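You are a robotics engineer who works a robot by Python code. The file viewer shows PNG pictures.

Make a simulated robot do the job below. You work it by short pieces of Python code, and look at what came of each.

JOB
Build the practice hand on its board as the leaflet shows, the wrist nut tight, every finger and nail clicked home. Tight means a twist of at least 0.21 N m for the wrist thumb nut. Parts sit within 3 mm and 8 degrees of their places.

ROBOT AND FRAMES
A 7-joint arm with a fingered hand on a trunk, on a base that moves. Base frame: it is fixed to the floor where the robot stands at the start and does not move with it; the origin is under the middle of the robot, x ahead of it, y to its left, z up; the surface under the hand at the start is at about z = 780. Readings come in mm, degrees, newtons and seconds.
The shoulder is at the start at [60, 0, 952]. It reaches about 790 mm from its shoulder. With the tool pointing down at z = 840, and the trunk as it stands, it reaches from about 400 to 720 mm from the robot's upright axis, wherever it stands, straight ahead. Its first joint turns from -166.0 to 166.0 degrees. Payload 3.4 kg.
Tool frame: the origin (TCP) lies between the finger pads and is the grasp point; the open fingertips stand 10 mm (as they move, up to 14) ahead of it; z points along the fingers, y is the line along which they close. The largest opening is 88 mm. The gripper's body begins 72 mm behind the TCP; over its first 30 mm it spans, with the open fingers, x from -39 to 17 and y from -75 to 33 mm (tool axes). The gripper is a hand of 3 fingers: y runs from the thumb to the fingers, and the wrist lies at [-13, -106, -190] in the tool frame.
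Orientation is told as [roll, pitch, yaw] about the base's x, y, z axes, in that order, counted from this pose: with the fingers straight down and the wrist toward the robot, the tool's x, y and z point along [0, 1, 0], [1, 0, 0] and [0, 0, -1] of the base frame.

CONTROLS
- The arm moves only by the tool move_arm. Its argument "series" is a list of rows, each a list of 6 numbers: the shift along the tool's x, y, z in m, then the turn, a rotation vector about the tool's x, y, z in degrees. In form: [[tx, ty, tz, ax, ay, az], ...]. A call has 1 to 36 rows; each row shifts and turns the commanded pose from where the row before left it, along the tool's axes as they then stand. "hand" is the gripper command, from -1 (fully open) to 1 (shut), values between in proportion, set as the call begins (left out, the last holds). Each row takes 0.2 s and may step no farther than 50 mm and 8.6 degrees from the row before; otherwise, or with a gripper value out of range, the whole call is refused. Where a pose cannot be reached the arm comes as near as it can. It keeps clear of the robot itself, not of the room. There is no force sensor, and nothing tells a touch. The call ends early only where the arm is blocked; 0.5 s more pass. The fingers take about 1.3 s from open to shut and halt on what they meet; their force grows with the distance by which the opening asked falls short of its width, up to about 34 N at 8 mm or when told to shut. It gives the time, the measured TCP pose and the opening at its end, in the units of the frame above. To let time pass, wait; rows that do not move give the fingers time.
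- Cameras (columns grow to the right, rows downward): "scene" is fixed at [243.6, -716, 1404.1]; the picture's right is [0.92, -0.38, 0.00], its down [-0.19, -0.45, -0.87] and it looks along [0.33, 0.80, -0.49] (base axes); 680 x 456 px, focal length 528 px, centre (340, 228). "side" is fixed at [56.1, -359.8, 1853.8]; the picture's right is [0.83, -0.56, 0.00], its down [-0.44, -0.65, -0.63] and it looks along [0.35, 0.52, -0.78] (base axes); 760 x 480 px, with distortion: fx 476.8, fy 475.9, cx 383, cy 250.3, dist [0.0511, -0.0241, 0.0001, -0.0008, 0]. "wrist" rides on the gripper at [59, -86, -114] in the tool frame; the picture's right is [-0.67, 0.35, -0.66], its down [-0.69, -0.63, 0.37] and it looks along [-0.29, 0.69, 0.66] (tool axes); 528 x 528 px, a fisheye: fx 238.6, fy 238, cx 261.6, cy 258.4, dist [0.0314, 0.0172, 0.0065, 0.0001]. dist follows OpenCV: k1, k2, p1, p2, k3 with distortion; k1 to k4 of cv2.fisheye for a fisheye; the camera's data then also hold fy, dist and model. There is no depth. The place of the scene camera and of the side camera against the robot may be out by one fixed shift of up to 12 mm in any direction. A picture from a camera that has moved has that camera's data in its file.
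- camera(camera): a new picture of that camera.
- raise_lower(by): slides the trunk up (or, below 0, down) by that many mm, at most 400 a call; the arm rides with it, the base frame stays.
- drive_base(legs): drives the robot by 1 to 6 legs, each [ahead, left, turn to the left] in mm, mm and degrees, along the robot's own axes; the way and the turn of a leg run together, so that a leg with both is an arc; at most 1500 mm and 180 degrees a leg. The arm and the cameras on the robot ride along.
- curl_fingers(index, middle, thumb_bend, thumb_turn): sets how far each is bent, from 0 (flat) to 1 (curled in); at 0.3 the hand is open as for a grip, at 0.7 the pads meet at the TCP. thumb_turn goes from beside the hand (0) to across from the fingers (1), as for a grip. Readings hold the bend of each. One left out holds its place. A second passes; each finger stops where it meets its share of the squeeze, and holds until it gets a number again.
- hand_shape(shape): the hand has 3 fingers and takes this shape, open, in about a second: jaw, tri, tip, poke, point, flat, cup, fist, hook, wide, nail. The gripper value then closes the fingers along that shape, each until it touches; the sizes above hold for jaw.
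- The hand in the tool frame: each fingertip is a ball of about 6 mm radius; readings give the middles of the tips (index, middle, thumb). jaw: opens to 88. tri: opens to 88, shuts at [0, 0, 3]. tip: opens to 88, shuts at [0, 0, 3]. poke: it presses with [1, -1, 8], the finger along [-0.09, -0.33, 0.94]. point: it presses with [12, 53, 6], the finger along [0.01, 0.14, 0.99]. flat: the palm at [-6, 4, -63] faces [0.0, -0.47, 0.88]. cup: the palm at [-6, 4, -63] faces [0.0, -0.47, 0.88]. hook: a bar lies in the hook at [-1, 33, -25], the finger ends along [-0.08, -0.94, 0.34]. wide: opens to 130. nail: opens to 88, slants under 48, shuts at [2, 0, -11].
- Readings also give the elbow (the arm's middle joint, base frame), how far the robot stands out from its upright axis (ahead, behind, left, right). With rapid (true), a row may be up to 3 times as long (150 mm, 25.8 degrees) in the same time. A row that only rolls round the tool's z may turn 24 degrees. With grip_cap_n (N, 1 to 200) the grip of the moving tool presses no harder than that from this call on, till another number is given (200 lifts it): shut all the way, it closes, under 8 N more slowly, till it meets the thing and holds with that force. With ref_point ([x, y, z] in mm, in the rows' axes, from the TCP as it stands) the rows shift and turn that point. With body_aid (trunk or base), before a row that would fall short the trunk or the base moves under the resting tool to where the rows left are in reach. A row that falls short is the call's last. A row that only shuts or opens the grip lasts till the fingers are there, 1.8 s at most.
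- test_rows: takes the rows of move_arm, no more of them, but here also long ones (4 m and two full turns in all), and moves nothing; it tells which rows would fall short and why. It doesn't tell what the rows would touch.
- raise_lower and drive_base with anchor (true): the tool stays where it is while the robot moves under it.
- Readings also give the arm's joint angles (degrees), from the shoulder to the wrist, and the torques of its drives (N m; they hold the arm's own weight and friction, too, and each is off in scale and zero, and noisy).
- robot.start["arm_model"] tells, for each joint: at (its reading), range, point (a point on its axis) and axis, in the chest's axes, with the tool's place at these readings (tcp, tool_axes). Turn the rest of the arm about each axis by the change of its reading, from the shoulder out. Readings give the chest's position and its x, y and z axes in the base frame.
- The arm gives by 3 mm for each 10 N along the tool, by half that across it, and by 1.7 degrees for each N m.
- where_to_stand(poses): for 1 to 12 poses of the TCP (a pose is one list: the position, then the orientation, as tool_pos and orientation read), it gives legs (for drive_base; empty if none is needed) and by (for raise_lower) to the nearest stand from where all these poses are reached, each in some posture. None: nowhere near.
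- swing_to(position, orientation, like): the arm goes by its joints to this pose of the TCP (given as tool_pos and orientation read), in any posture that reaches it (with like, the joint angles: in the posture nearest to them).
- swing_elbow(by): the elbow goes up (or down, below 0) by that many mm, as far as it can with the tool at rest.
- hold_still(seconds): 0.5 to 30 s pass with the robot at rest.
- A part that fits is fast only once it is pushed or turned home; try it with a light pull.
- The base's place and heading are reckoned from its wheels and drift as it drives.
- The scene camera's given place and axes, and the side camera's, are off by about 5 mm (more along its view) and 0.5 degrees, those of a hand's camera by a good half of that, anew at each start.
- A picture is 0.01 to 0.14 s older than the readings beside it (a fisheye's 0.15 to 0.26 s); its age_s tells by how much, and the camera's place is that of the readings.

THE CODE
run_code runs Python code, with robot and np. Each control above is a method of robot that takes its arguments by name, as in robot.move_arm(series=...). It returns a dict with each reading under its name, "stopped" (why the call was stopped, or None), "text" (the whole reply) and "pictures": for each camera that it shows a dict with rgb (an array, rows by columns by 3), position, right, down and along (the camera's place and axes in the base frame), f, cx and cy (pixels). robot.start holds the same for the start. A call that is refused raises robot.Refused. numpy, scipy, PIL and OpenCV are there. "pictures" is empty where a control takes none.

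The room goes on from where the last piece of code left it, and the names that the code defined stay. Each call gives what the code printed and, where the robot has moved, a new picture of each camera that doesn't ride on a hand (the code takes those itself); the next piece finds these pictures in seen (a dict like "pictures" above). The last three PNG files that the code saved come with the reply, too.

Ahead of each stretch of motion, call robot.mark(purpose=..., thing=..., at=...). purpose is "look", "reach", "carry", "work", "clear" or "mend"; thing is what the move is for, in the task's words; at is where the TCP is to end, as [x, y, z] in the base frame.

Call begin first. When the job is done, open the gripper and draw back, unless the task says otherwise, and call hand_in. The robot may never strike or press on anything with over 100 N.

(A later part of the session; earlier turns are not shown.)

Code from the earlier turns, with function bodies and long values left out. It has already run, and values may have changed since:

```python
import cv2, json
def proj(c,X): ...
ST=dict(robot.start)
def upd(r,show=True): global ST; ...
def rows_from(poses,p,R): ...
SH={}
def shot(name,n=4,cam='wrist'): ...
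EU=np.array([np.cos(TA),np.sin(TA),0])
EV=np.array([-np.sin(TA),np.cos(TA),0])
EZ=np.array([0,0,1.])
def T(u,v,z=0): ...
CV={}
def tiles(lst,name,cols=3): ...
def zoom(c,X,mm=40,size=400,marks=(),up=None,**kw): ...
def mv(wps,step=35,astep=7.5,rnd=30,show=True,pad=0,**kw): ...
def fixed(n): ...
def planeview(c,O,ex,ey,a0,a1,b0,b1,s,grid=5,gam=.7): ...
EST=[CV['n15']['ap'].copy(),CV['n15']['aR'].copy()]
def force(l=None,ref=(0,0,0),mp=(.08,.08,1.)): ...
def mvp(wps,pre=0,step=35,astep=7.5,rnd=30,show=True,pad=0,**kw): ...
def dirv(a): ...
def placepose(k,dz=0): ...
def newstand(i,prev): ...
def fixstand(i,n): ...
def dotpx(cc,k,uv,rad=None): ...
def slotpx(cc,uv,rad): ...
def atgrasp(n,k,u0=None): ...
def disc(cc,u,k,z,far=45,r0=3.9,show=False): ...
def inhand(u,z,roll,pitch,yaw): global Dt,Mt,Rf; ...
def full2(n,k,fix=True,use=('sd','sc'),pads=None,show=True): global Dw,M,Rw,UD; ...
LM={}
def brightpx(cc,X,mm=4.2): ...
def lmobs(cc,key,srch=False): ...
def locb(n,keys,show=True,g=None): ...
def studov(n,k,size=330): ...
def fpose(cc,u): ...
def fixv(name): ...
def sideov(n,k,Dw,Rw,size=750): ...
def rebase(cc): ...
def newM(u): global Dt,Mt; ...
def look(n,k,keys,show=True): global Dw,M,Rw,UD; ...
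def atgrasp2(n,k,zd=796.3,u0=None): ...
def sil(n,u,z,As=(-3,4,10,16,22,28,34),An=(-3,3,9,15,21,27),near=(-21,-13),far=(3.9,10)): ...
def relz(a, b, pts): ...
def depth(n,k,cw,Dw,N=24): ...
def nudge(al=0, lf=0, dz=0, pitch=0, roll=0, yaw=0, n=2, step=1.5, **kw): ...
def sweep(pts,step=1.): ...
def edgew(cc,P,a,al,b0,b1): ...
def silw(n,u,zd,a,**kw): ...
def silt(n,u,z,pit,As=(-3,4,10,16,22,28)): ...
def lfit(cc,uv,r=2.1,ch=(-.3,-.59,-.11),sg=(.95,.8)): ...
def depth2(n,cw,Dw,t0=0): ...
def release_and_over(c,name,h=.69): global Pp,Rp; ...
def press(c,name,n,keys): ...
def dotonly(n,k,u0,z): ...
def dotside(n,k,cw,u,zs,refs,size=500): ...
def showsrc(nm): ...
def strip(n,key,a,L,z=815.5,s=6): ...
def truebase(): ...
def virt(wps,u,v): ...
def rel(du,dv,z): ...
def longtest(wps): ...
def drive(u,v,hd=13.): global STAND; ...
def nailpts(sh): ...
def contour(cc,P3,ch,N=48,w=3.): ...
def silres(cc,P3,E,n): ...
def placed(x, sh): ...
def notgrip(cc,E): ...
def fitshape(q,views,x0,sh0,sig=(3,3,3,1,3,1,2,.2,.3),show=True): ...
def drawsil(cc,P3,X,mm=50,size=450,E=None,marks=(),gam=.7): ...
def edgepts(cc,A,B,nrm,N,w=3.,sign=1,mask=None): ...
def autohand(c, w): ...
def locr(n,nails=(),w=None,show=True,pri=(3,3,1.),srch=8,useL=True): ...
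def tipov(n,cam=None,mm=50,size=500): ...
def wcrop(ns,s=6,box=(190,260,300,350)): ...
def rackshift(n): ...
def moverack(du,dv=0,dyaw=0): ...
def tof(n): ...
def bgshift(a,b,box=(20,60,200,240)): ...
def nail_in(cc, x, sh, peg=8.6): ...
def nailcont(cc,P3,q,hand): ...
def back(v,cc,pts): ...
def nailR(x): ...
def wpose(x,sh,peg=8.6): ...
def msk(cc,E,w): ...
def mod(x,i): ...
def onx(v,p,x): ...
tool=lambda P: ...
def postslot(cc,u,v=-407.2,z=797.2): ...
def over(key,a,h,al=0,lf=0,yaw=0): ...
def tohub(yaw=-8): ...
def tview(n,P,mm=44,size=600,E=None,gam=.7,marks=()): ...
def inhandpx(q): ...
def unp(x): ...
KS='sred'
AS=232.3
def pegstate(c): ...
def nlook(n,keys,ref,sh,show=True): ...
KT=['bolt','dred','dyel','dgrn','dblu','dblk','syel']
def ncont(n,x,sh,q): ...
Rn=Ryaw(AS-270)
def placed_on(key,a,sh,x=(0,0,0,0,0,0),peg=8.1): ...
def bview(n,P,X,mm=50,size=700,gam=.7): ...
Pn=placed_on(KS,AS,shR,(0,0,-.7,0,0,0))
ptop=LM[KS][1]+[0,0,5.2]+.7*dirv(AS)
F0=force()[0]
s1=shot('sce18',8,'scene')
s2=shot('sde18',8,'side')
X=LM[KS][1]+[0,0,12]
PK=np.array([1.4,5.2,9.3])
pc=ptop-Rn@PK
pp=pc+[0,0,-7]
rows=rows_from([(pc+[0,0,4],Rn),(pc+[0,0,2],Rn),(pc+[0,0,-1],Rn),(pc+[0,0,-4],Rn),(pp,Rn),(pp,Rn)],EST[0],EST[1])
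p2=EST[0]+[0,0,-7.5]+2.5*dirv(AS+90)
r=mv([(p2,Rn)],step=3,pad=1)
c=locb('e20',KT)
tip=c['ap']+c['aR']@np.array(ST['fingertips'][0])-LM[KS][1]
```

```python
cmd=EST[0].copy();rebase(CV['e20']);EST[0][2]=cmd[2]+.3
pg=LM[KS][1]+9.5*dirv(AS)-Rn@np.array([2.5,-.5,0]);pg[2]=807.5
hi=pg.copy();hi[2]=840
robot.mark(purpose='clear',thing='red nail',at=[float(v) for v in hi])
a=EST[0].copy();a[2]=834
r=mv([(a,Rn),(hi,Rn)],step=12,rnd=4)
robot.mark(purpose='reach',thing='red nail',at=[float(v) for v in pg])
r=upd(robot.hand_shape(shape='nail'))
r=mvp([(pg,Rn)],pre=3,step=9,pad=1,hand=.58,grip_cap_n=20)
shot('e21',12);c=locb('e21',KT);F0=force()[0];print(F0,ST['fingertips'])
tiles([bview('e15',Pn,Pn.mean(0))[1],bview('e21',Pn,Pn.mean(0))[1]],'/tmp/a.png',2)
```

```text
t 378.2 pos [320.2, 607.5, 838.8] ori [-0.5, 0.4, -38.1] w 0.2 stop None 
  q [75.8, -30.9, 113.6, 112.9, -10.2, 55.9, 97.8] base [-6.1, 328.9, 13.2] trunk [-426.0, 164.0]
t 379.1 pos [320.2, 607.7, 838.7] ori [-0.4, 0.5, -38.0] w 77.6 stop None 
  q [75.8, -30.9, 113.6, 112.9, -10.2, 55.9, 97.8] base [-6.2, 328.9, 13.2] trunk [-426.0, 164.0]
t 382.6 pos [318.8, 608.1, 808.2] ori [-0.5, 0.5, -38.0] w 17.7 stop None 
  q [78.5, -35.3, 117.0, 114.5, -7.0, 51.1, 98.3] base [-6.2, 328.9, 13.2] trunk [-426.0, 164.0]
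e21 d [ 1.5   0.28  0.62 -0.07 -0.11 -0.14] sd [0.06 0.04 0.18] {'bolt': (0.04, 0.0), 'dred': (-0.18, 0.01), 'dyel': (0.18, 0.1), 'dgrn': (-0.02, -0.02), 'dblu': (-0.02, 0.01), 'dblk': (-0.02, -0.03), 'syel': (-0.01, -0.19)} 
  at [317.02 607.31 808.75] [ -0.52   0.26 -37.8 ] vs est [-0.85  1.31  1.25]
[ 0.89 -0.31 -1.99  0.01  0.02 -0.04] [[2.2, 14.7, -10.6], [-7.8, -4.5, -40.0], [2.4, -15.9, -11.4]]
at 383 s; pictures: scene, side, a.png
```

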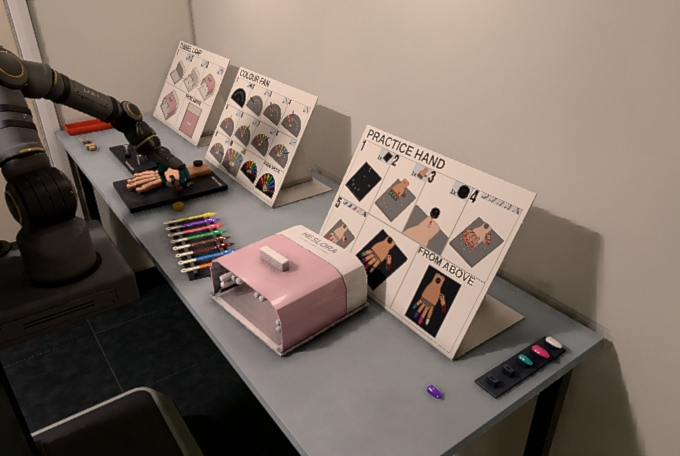

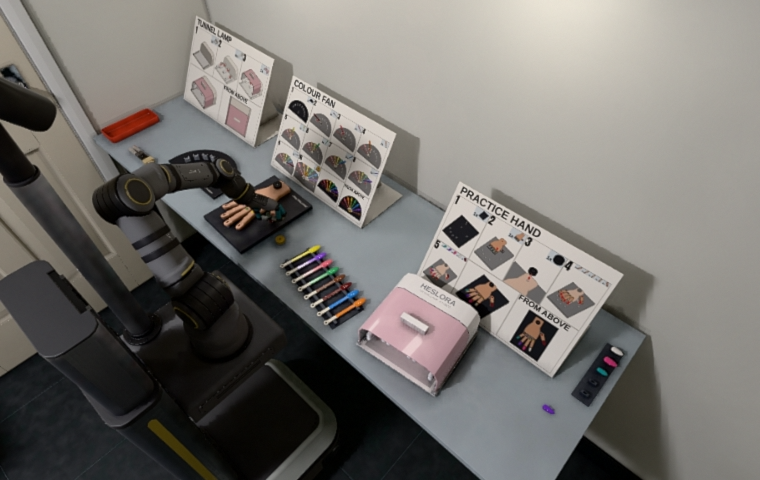

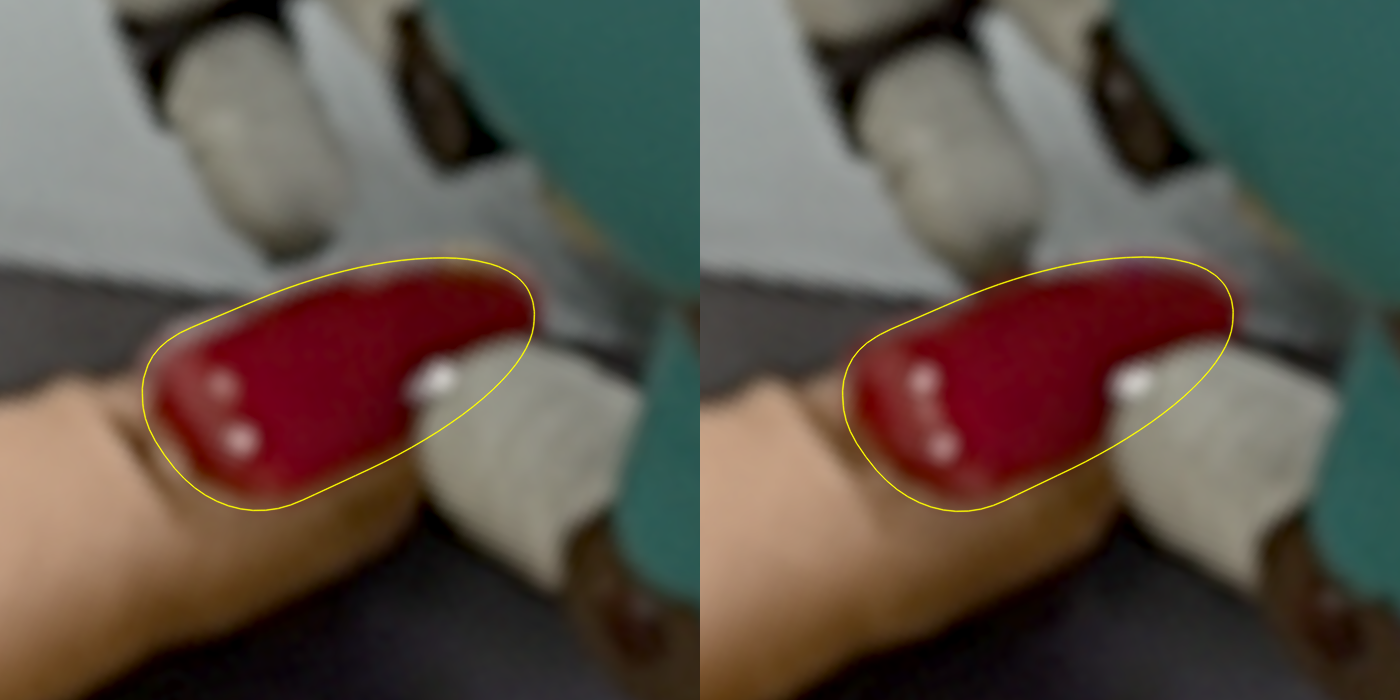

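```python
rebase(CV['e21']);p0=EST[0].copy()
pu=p0+[0,0,4.5]
robot.mark(purpose='work',thing='red nail',at=[float(v) for v in pu])
W=[p0+[0,0,-.7]]*4+[p0+[0,0,z] for z in(1.,3.,4.5,4.5)]
r=upd(robot.move_arm(series=rows_from([(w,Rn) for w in W],EST[0],EST[1]),hand=1,grip_cap_n=4));EST[0]=pu.copy();EST[1]=Rn.copy()
shot('e22',12);c=locb('e22',KT);print(force()[0]-F0,ST['fingertips'])
tiles([bview('e21',Pn,Pn.mean(0))[1],bview('e22',Pn,Pn.mean(0))[1]],'/tmp/a.png',2)
```

```text
t 384.7 pos [319.9, 607.1, 812.1] ori [-0.4, -0.2, -38.0] w 9.3 stop None 
  q [77.6, -35.3, 116.2, 114.6, -7.4, 51.5, 98.6] base [-6.2, 328.9, 13.2] trunk [-426.0, 164.0]
e22 d [ 0.45 -0.02 -1.2  -0.07 -0.05 -0.14] sd [0.06 0.04 0.19] {'bolt': (0.14, 0.05), 'dred': (-0.16, -0.16), 'dyel': (0.18, 0.03), 'dgrn': (-0.08, 0.04), 'dblu': (-0.09, 0.03), 'dblk': (0.03, 0.02), 'syel': (0.01, -0.2)} 
  at [317.25 606.34 810.72] [ -0.39  -0.31 -37.83] vs est [ 0.23 -0.97 -2.53]
[-0.98  2.39  4.06  0.   -0.05 -0.01] [[3.4, 9.6, -10.2], [-8.4, -3.9, -45.5], [1.6, -12.0, -11.4]]
at 385 s; pictures: scene, side, a.png
```

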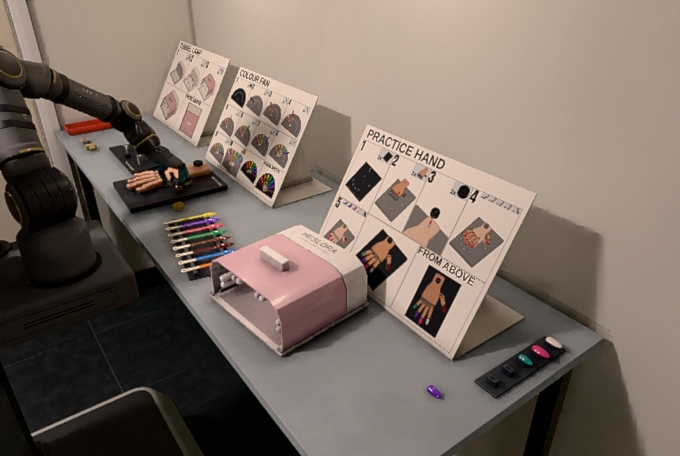

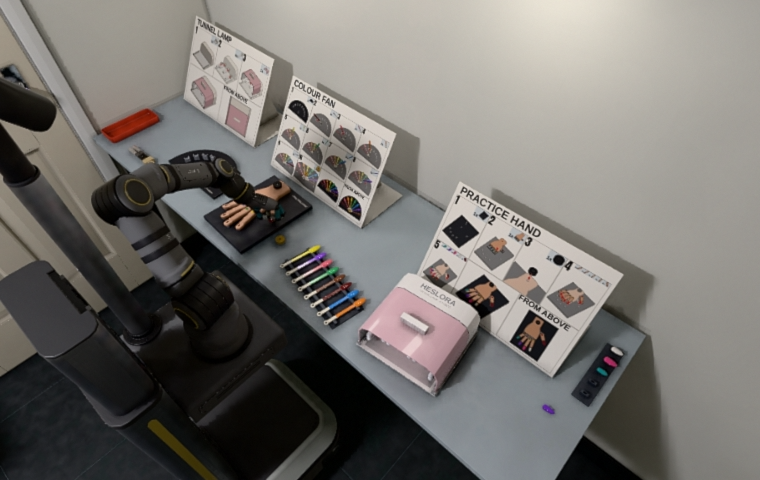

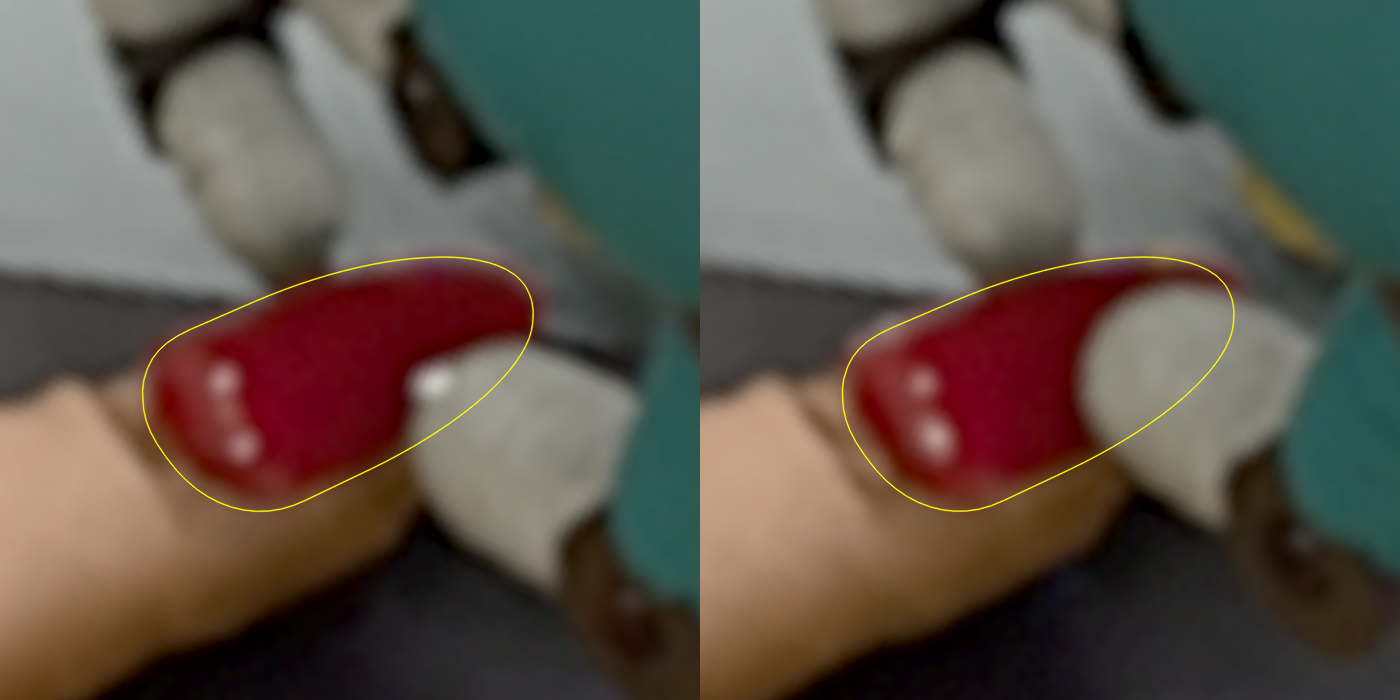

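```python
pu=EST[0]+[0,0,1.6]
robot.mark(purpose='work',thing='red nail',at=[float(v) for v in pu])
r=mv([(pu,Rn)],step=2,pad=1)
shot('e23',12);c=locb('e23',KT);print(force()[0]-F0,ST['fingertips'])
tiles([bview('e22',Pn,Pn.mean(0))[1],bview('e23',Pn,Pn.mean(0))[1]],'/tmp/a.png',2)
```

```text
t 385.4 pos [320.4, 606.0, 814.3] ori [-0.3, -0.2, -38.1] w 9.0 stop None 
  q [77.4, -35.0, 115.9, 114.4, -7.5, 51.8, 98.5] base [-6.2, 328.9, 13.2] trunk [-426.0, 164.0]
e23 d [ 0.15  0.66 -1.91 -0.16 -0.07 -0.07] sd [0.06 0.04 0.19] {'bolt': (0.1, 0.01), 'dred': (-0.14, -0.06), 'dyel': (0.1, 0.01), 'dgrn': (-0.01, 0.05), 'dblu': (-0.1, 0.02), 'dblk': (0.03, 0.0), 'syel': (0.05, -0.13)} 
  at [317.25 606.71 811.82] [ -0.39  -0.34 -37.77] vs est [ 0.23 -0.6  -3.03]
[-0.96  1.2   4.04  0.02  0.01  0.01] [[3.4, 9.6, -10.2], [-8.4, -3.9, -45.5], [1.6, -12.0, -11.4]]
at 385 s; pictures: scene, side, a.png
```

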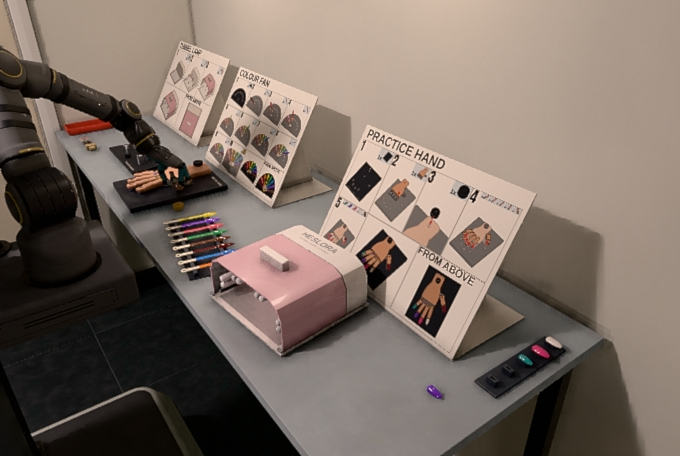

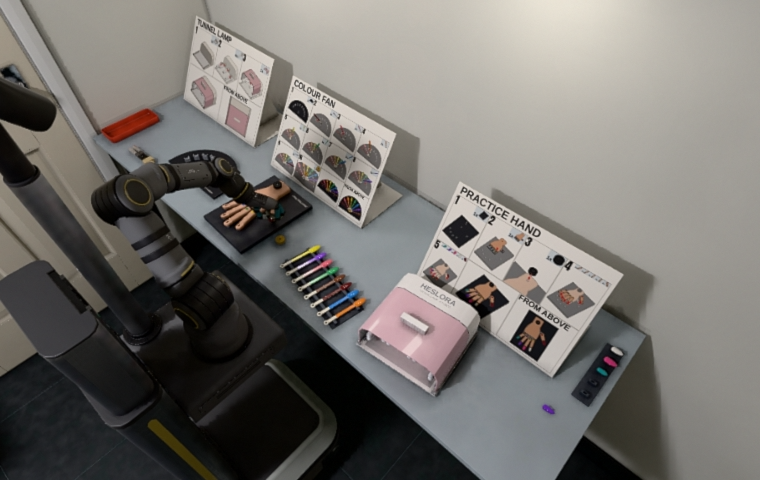

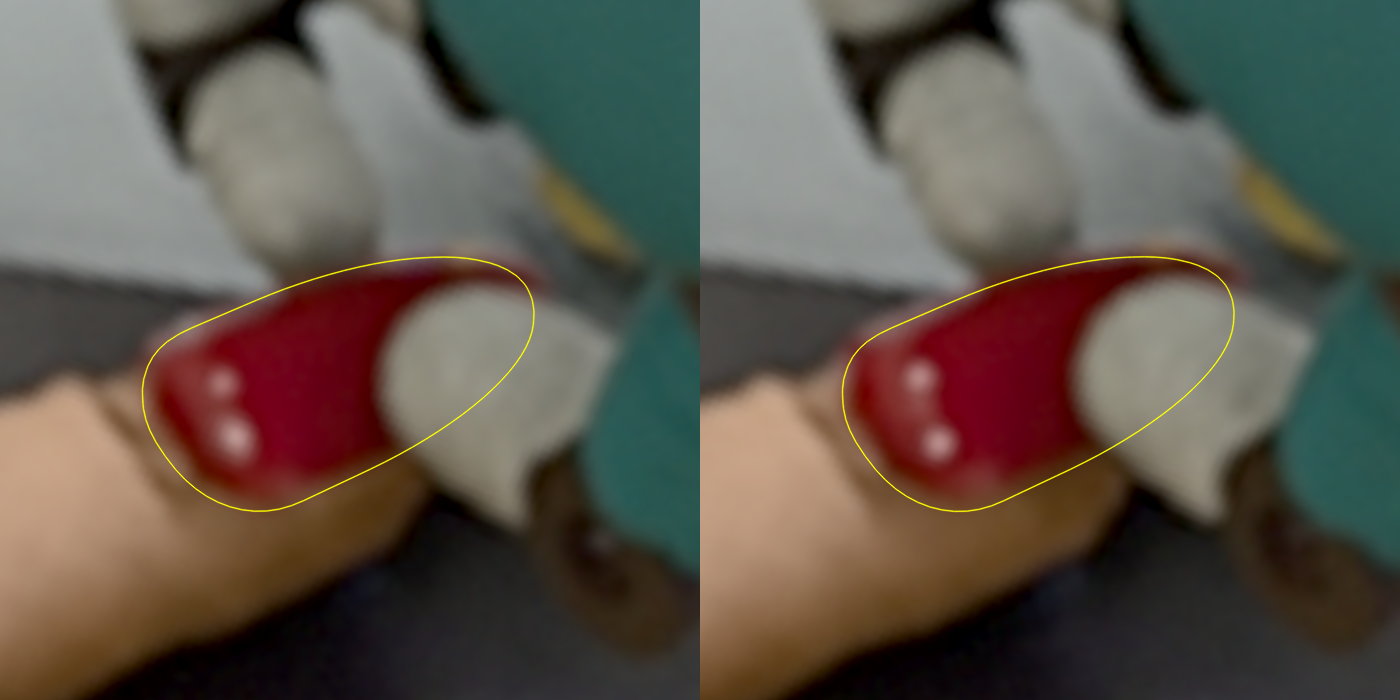

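```python
r=upd(robot.hold_still(seconds=.5))
shot('e24',12);c=locb('e24',KT);print(force()[0]-F0,ST['fingertips'],SH['e24'].get('age_s'))
ims=[]
for n in ['e21','e22','e23','e24','e16','e17']:
    ims.append(planeview(CV[n],LM[KS][1],dirv(AS),dirv(AS+90),-16,24,-14,20,12,grid=4,gam=.8));cv2.putText(ims[-1],n,(200,400),0,.8,(255,255,255),2)
tiles(ims,'/tmp/a.png',3)
```

```text
t 385.9 pos [320.4, 605.9, 814.3] ori [-0.3, -0.2, -38.1] w 9.0 stop None 
  q [77.4, -35.0, 115.9, 114.4, -7.5, 51.8, 98.5] base [-6.2, 328.9, 13.2] trunk [-426.0, 164.0]
e24 d [ 0.04  0.86 -0.33 -0.07 -0.07 -0.05] sd [0.06 0.04 0.18] {'bolt': (0.15, 0.04), 'dred': (-0.12, -0.06), 'dyel': (0.1, -0.04), 'dgrn': (-0.09, 0.01), 'dblu': (-0.07, 0.05), 'dblk': (0.03, 0.04), 'syel': (0.05, -0.14)} 
  at [317.1  606.83 813.38] [ -0.33  -0.29 -37.76] vs est [ 0.08 -0.48 -1.47]
[-0.26  0.79  2.35 -0.01 -0.   -0.02] [[3.4, 9.6, -10.2], [-8.4, -3.9, -45.5], [1.6, -12.0, -11.4]] 0.175
at 386 s; pictures: scene, side, a.png
```

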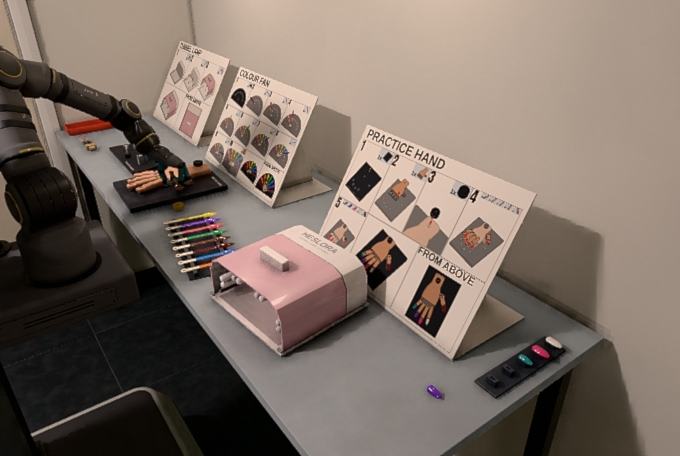

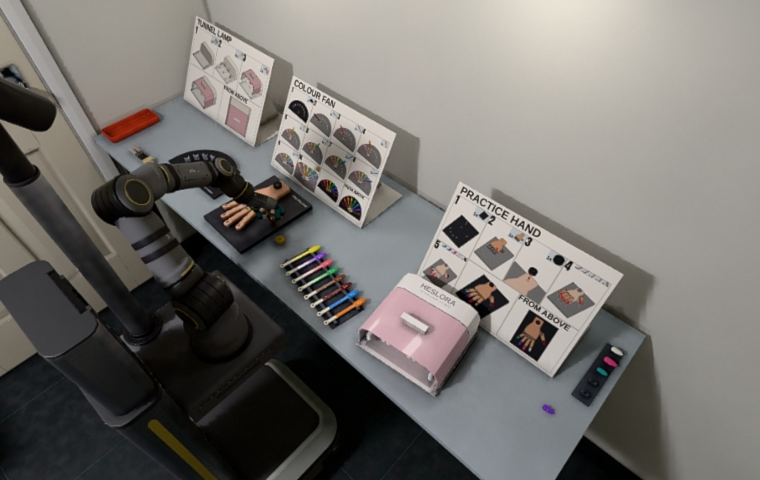

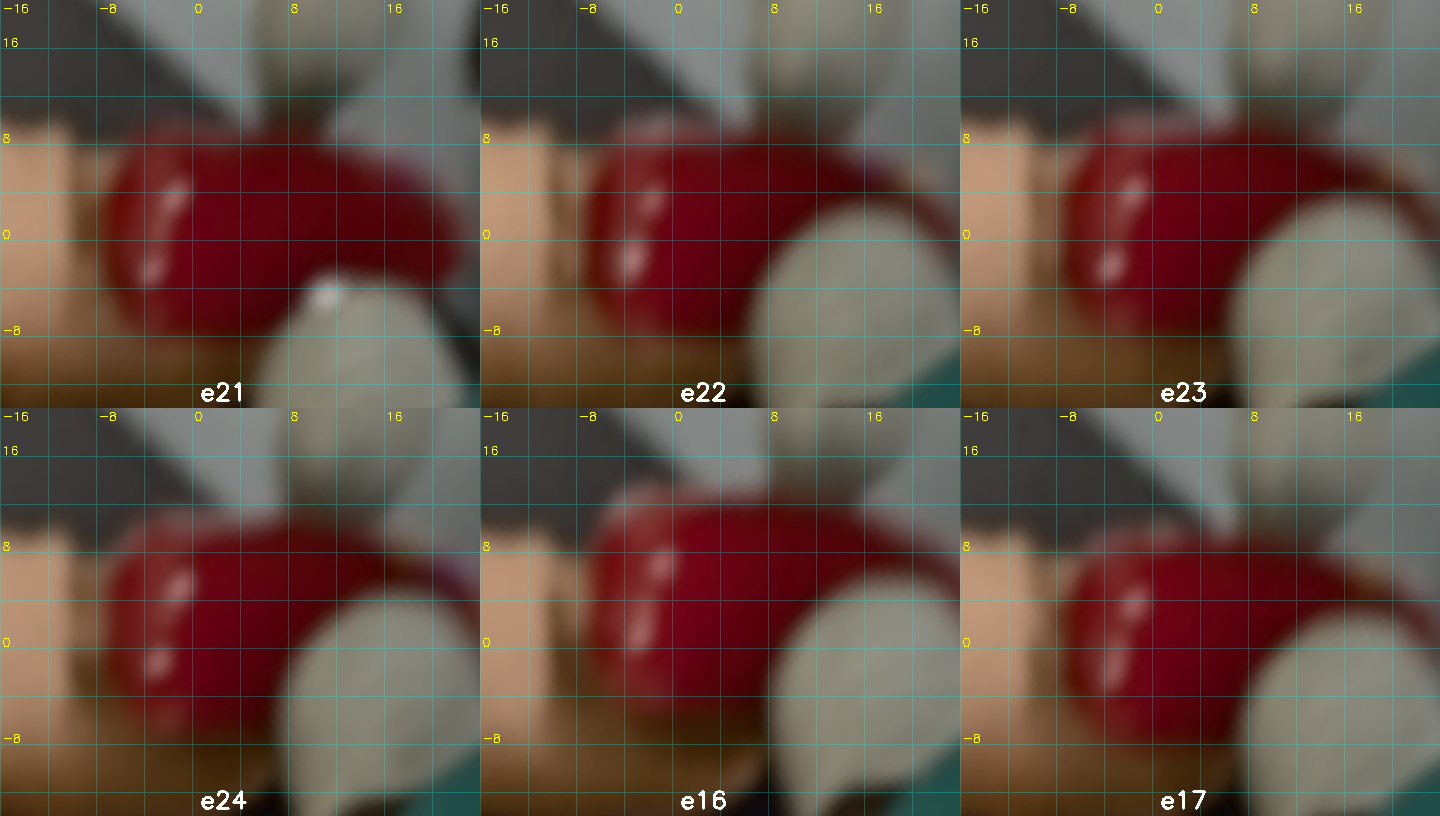

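```python
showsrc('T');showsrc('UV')
def LP(v,z): return T(592+.57*(z-781),v,z)
for nm,(v,z) in dict(step5=(-10,850),fin=(-140,850),above=(-260,850)).items():
    X=LP(v,z);o=[]
    for k,c in CV.items():
        if not isinstance(c,dict) or 'rgb' not in c: continue
        try:
            q=proj(c,X);d=np.linalg.norm(c['position']-X);H,W=c['rgb'].shape[:2]
            if 10<q[0]<W-10 and 10<q[1]<H-10 and (X-c['position'])@c['along']>0: o.append((round(d/c['f'],2),k,tuple(np.round(q))))
        except Exception as e: pass
    print(nm,sorted(o)[:14])
```

```text
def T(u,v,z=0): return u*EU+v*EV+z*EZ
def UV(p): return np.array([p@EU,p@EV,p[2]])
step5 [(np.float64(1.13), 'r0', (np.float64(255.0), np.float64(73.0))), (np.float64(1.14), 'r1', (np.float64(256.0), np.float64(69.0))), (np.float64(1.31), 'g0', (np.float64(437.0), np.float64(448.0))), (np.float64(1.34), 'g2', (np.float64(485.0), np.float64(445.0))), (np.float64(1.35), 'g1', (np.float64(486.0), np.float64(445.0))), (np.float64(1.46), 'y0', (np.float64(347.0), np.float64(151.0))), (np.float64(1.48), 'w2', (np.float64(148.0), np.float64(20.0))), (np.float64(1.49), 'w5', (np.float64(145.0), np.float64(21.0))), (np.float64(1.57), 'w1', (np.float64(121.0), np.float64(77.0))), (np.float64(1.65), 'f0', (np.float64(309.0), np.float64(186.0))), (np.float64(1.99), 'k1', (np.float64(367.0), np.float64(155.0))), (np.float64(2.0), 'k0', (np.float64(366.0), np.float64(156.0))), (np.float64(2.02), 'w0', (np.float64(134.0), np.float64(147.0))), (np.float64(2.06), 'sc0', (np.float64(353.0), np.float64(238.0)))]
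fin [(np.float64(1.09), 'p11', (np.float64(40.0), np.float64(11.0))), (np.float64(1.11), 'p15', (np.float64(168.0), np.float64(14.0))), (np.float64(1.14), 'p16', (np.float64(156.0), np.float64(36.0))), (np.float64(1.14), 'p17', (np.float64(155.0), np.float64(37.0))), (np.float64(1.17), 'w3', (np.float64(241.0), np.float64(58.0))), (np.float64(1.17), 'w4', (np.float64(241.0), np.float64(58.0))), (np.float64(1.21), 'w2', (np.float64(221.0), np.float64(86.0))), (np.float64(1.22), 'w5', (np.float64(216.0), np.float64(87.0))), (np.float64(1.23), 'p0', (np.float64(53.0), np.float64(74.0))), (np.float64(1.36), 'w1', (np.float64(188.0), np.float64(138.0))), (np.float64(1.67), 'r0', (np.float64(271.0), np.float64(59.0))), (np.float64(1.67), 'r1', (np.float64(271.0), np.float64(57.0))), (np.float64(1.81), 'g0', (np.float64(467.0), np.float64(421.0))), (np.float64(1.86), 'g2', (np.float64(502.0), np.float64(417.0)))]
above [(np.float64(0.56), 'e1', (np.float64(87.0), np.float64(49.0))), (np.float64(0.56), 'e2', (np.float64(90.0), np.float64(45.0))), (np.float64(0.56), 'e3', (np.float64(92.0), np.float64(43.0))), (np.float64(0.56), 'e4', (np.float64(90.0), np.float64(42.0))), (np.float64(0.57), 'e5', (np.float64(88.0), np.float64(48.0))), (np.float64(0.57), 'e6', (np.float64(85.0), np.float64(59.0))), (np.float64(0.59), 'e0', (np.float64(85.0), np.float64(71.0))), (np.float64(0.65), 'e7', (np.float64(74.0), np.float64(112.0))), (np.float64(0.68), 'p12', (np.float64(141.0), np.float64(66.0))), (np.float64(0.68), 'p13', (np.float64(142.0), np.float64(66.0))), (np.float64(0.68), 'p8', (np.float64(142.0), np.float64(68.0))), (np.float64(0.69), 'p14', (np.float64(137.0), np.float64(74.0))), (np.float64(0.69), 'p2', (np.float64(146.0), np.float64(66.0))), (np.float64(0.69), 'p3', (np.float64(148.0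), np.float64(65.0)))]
at 386 s; pictures: none, as the robot has not moved
```

```python
ex=-EV;ey=(.57*EU+EZ);ey=ey/np.linalg.norm(ey);O=LP(0,781)
ims=[planeview(CV[k],O,ex,ey,-80,340,0,170,3.5,grid=0,gam=.8) for k in ['r0','y0','w2','w5']]
tiles(ims,'/tmp/a.png',1)
ims=[planeview(CV[k],O,ex,ey,190,340,0,170,5,grid=0,gam=.8) for k in ['e0','e7','p12']]
tiles(ims,'/tmp/b.png',3)
```

```text
at 386 s; pictures: none, as the robot has not moved
```

View /tmp/a.png

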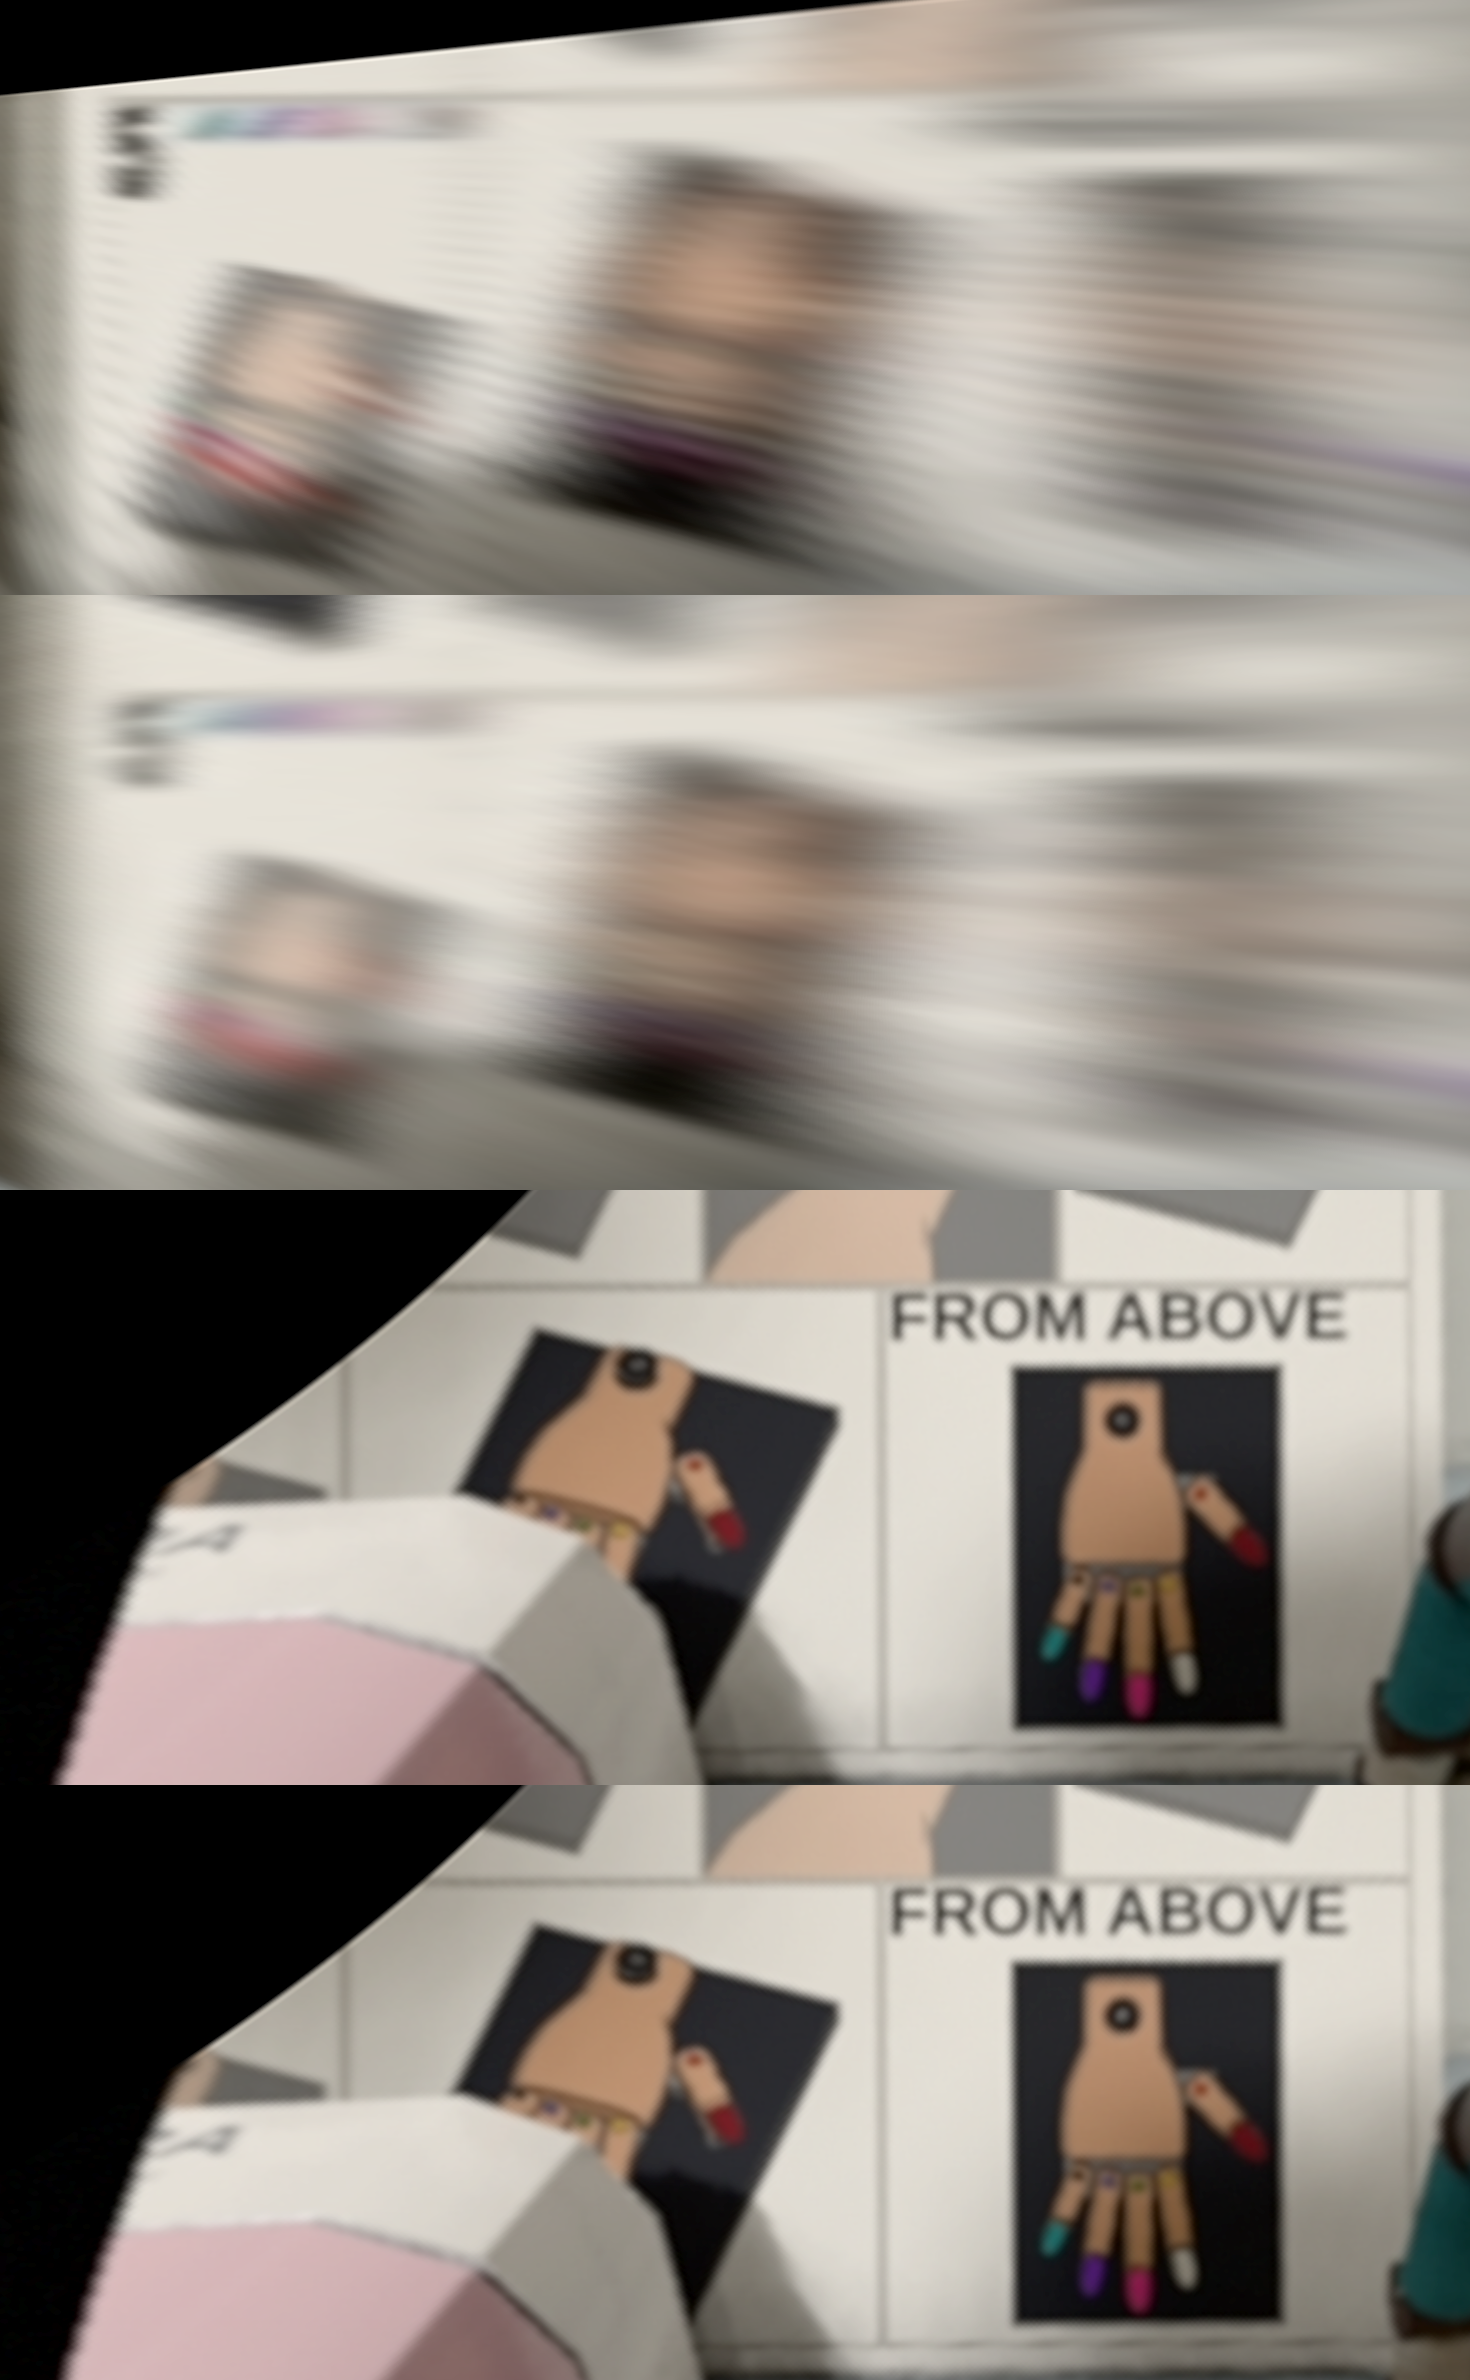

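View /tmp/b.png

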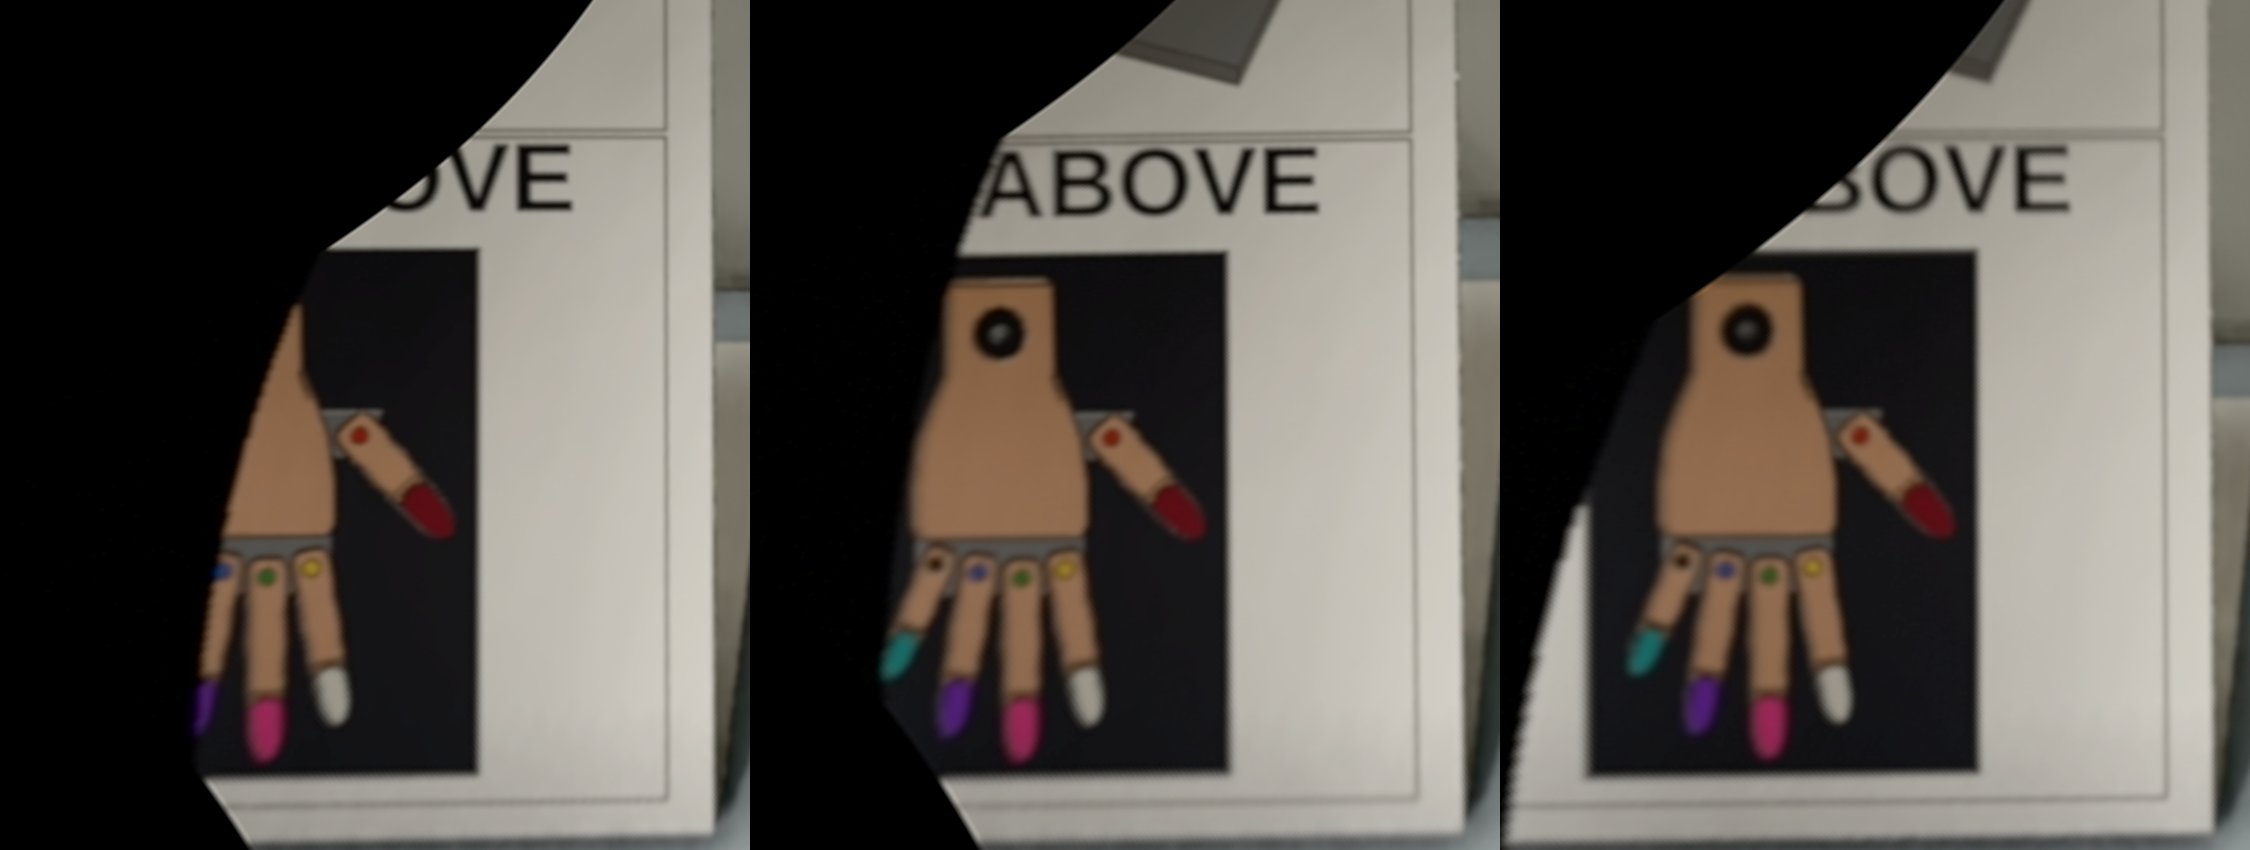

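```python
s1=shot('scL',40,'scene');s2=shot('sdL',40,'side')
a=fixv('scL');b=fixv('sdL')
ims=[planeview(c_,O,ex,ey,-70,50,10,150,7,grid=0,gam=.9) for c_ in (a,b)]+[planeview(c_,O,ex,ey,205,325,145,285,7,grid=0,gam=.9) for c_ in (a,b)]
tiles(ims,'/tmp/a.png',2)
print(np.linalg.norm((LM['dred'][1]-LM['sred'][1])[:2]),LM['dred'][1])
```

```text
44.04765486338075 [351.49 650.84 820.47]
at 386 s; pictures: a.png
```

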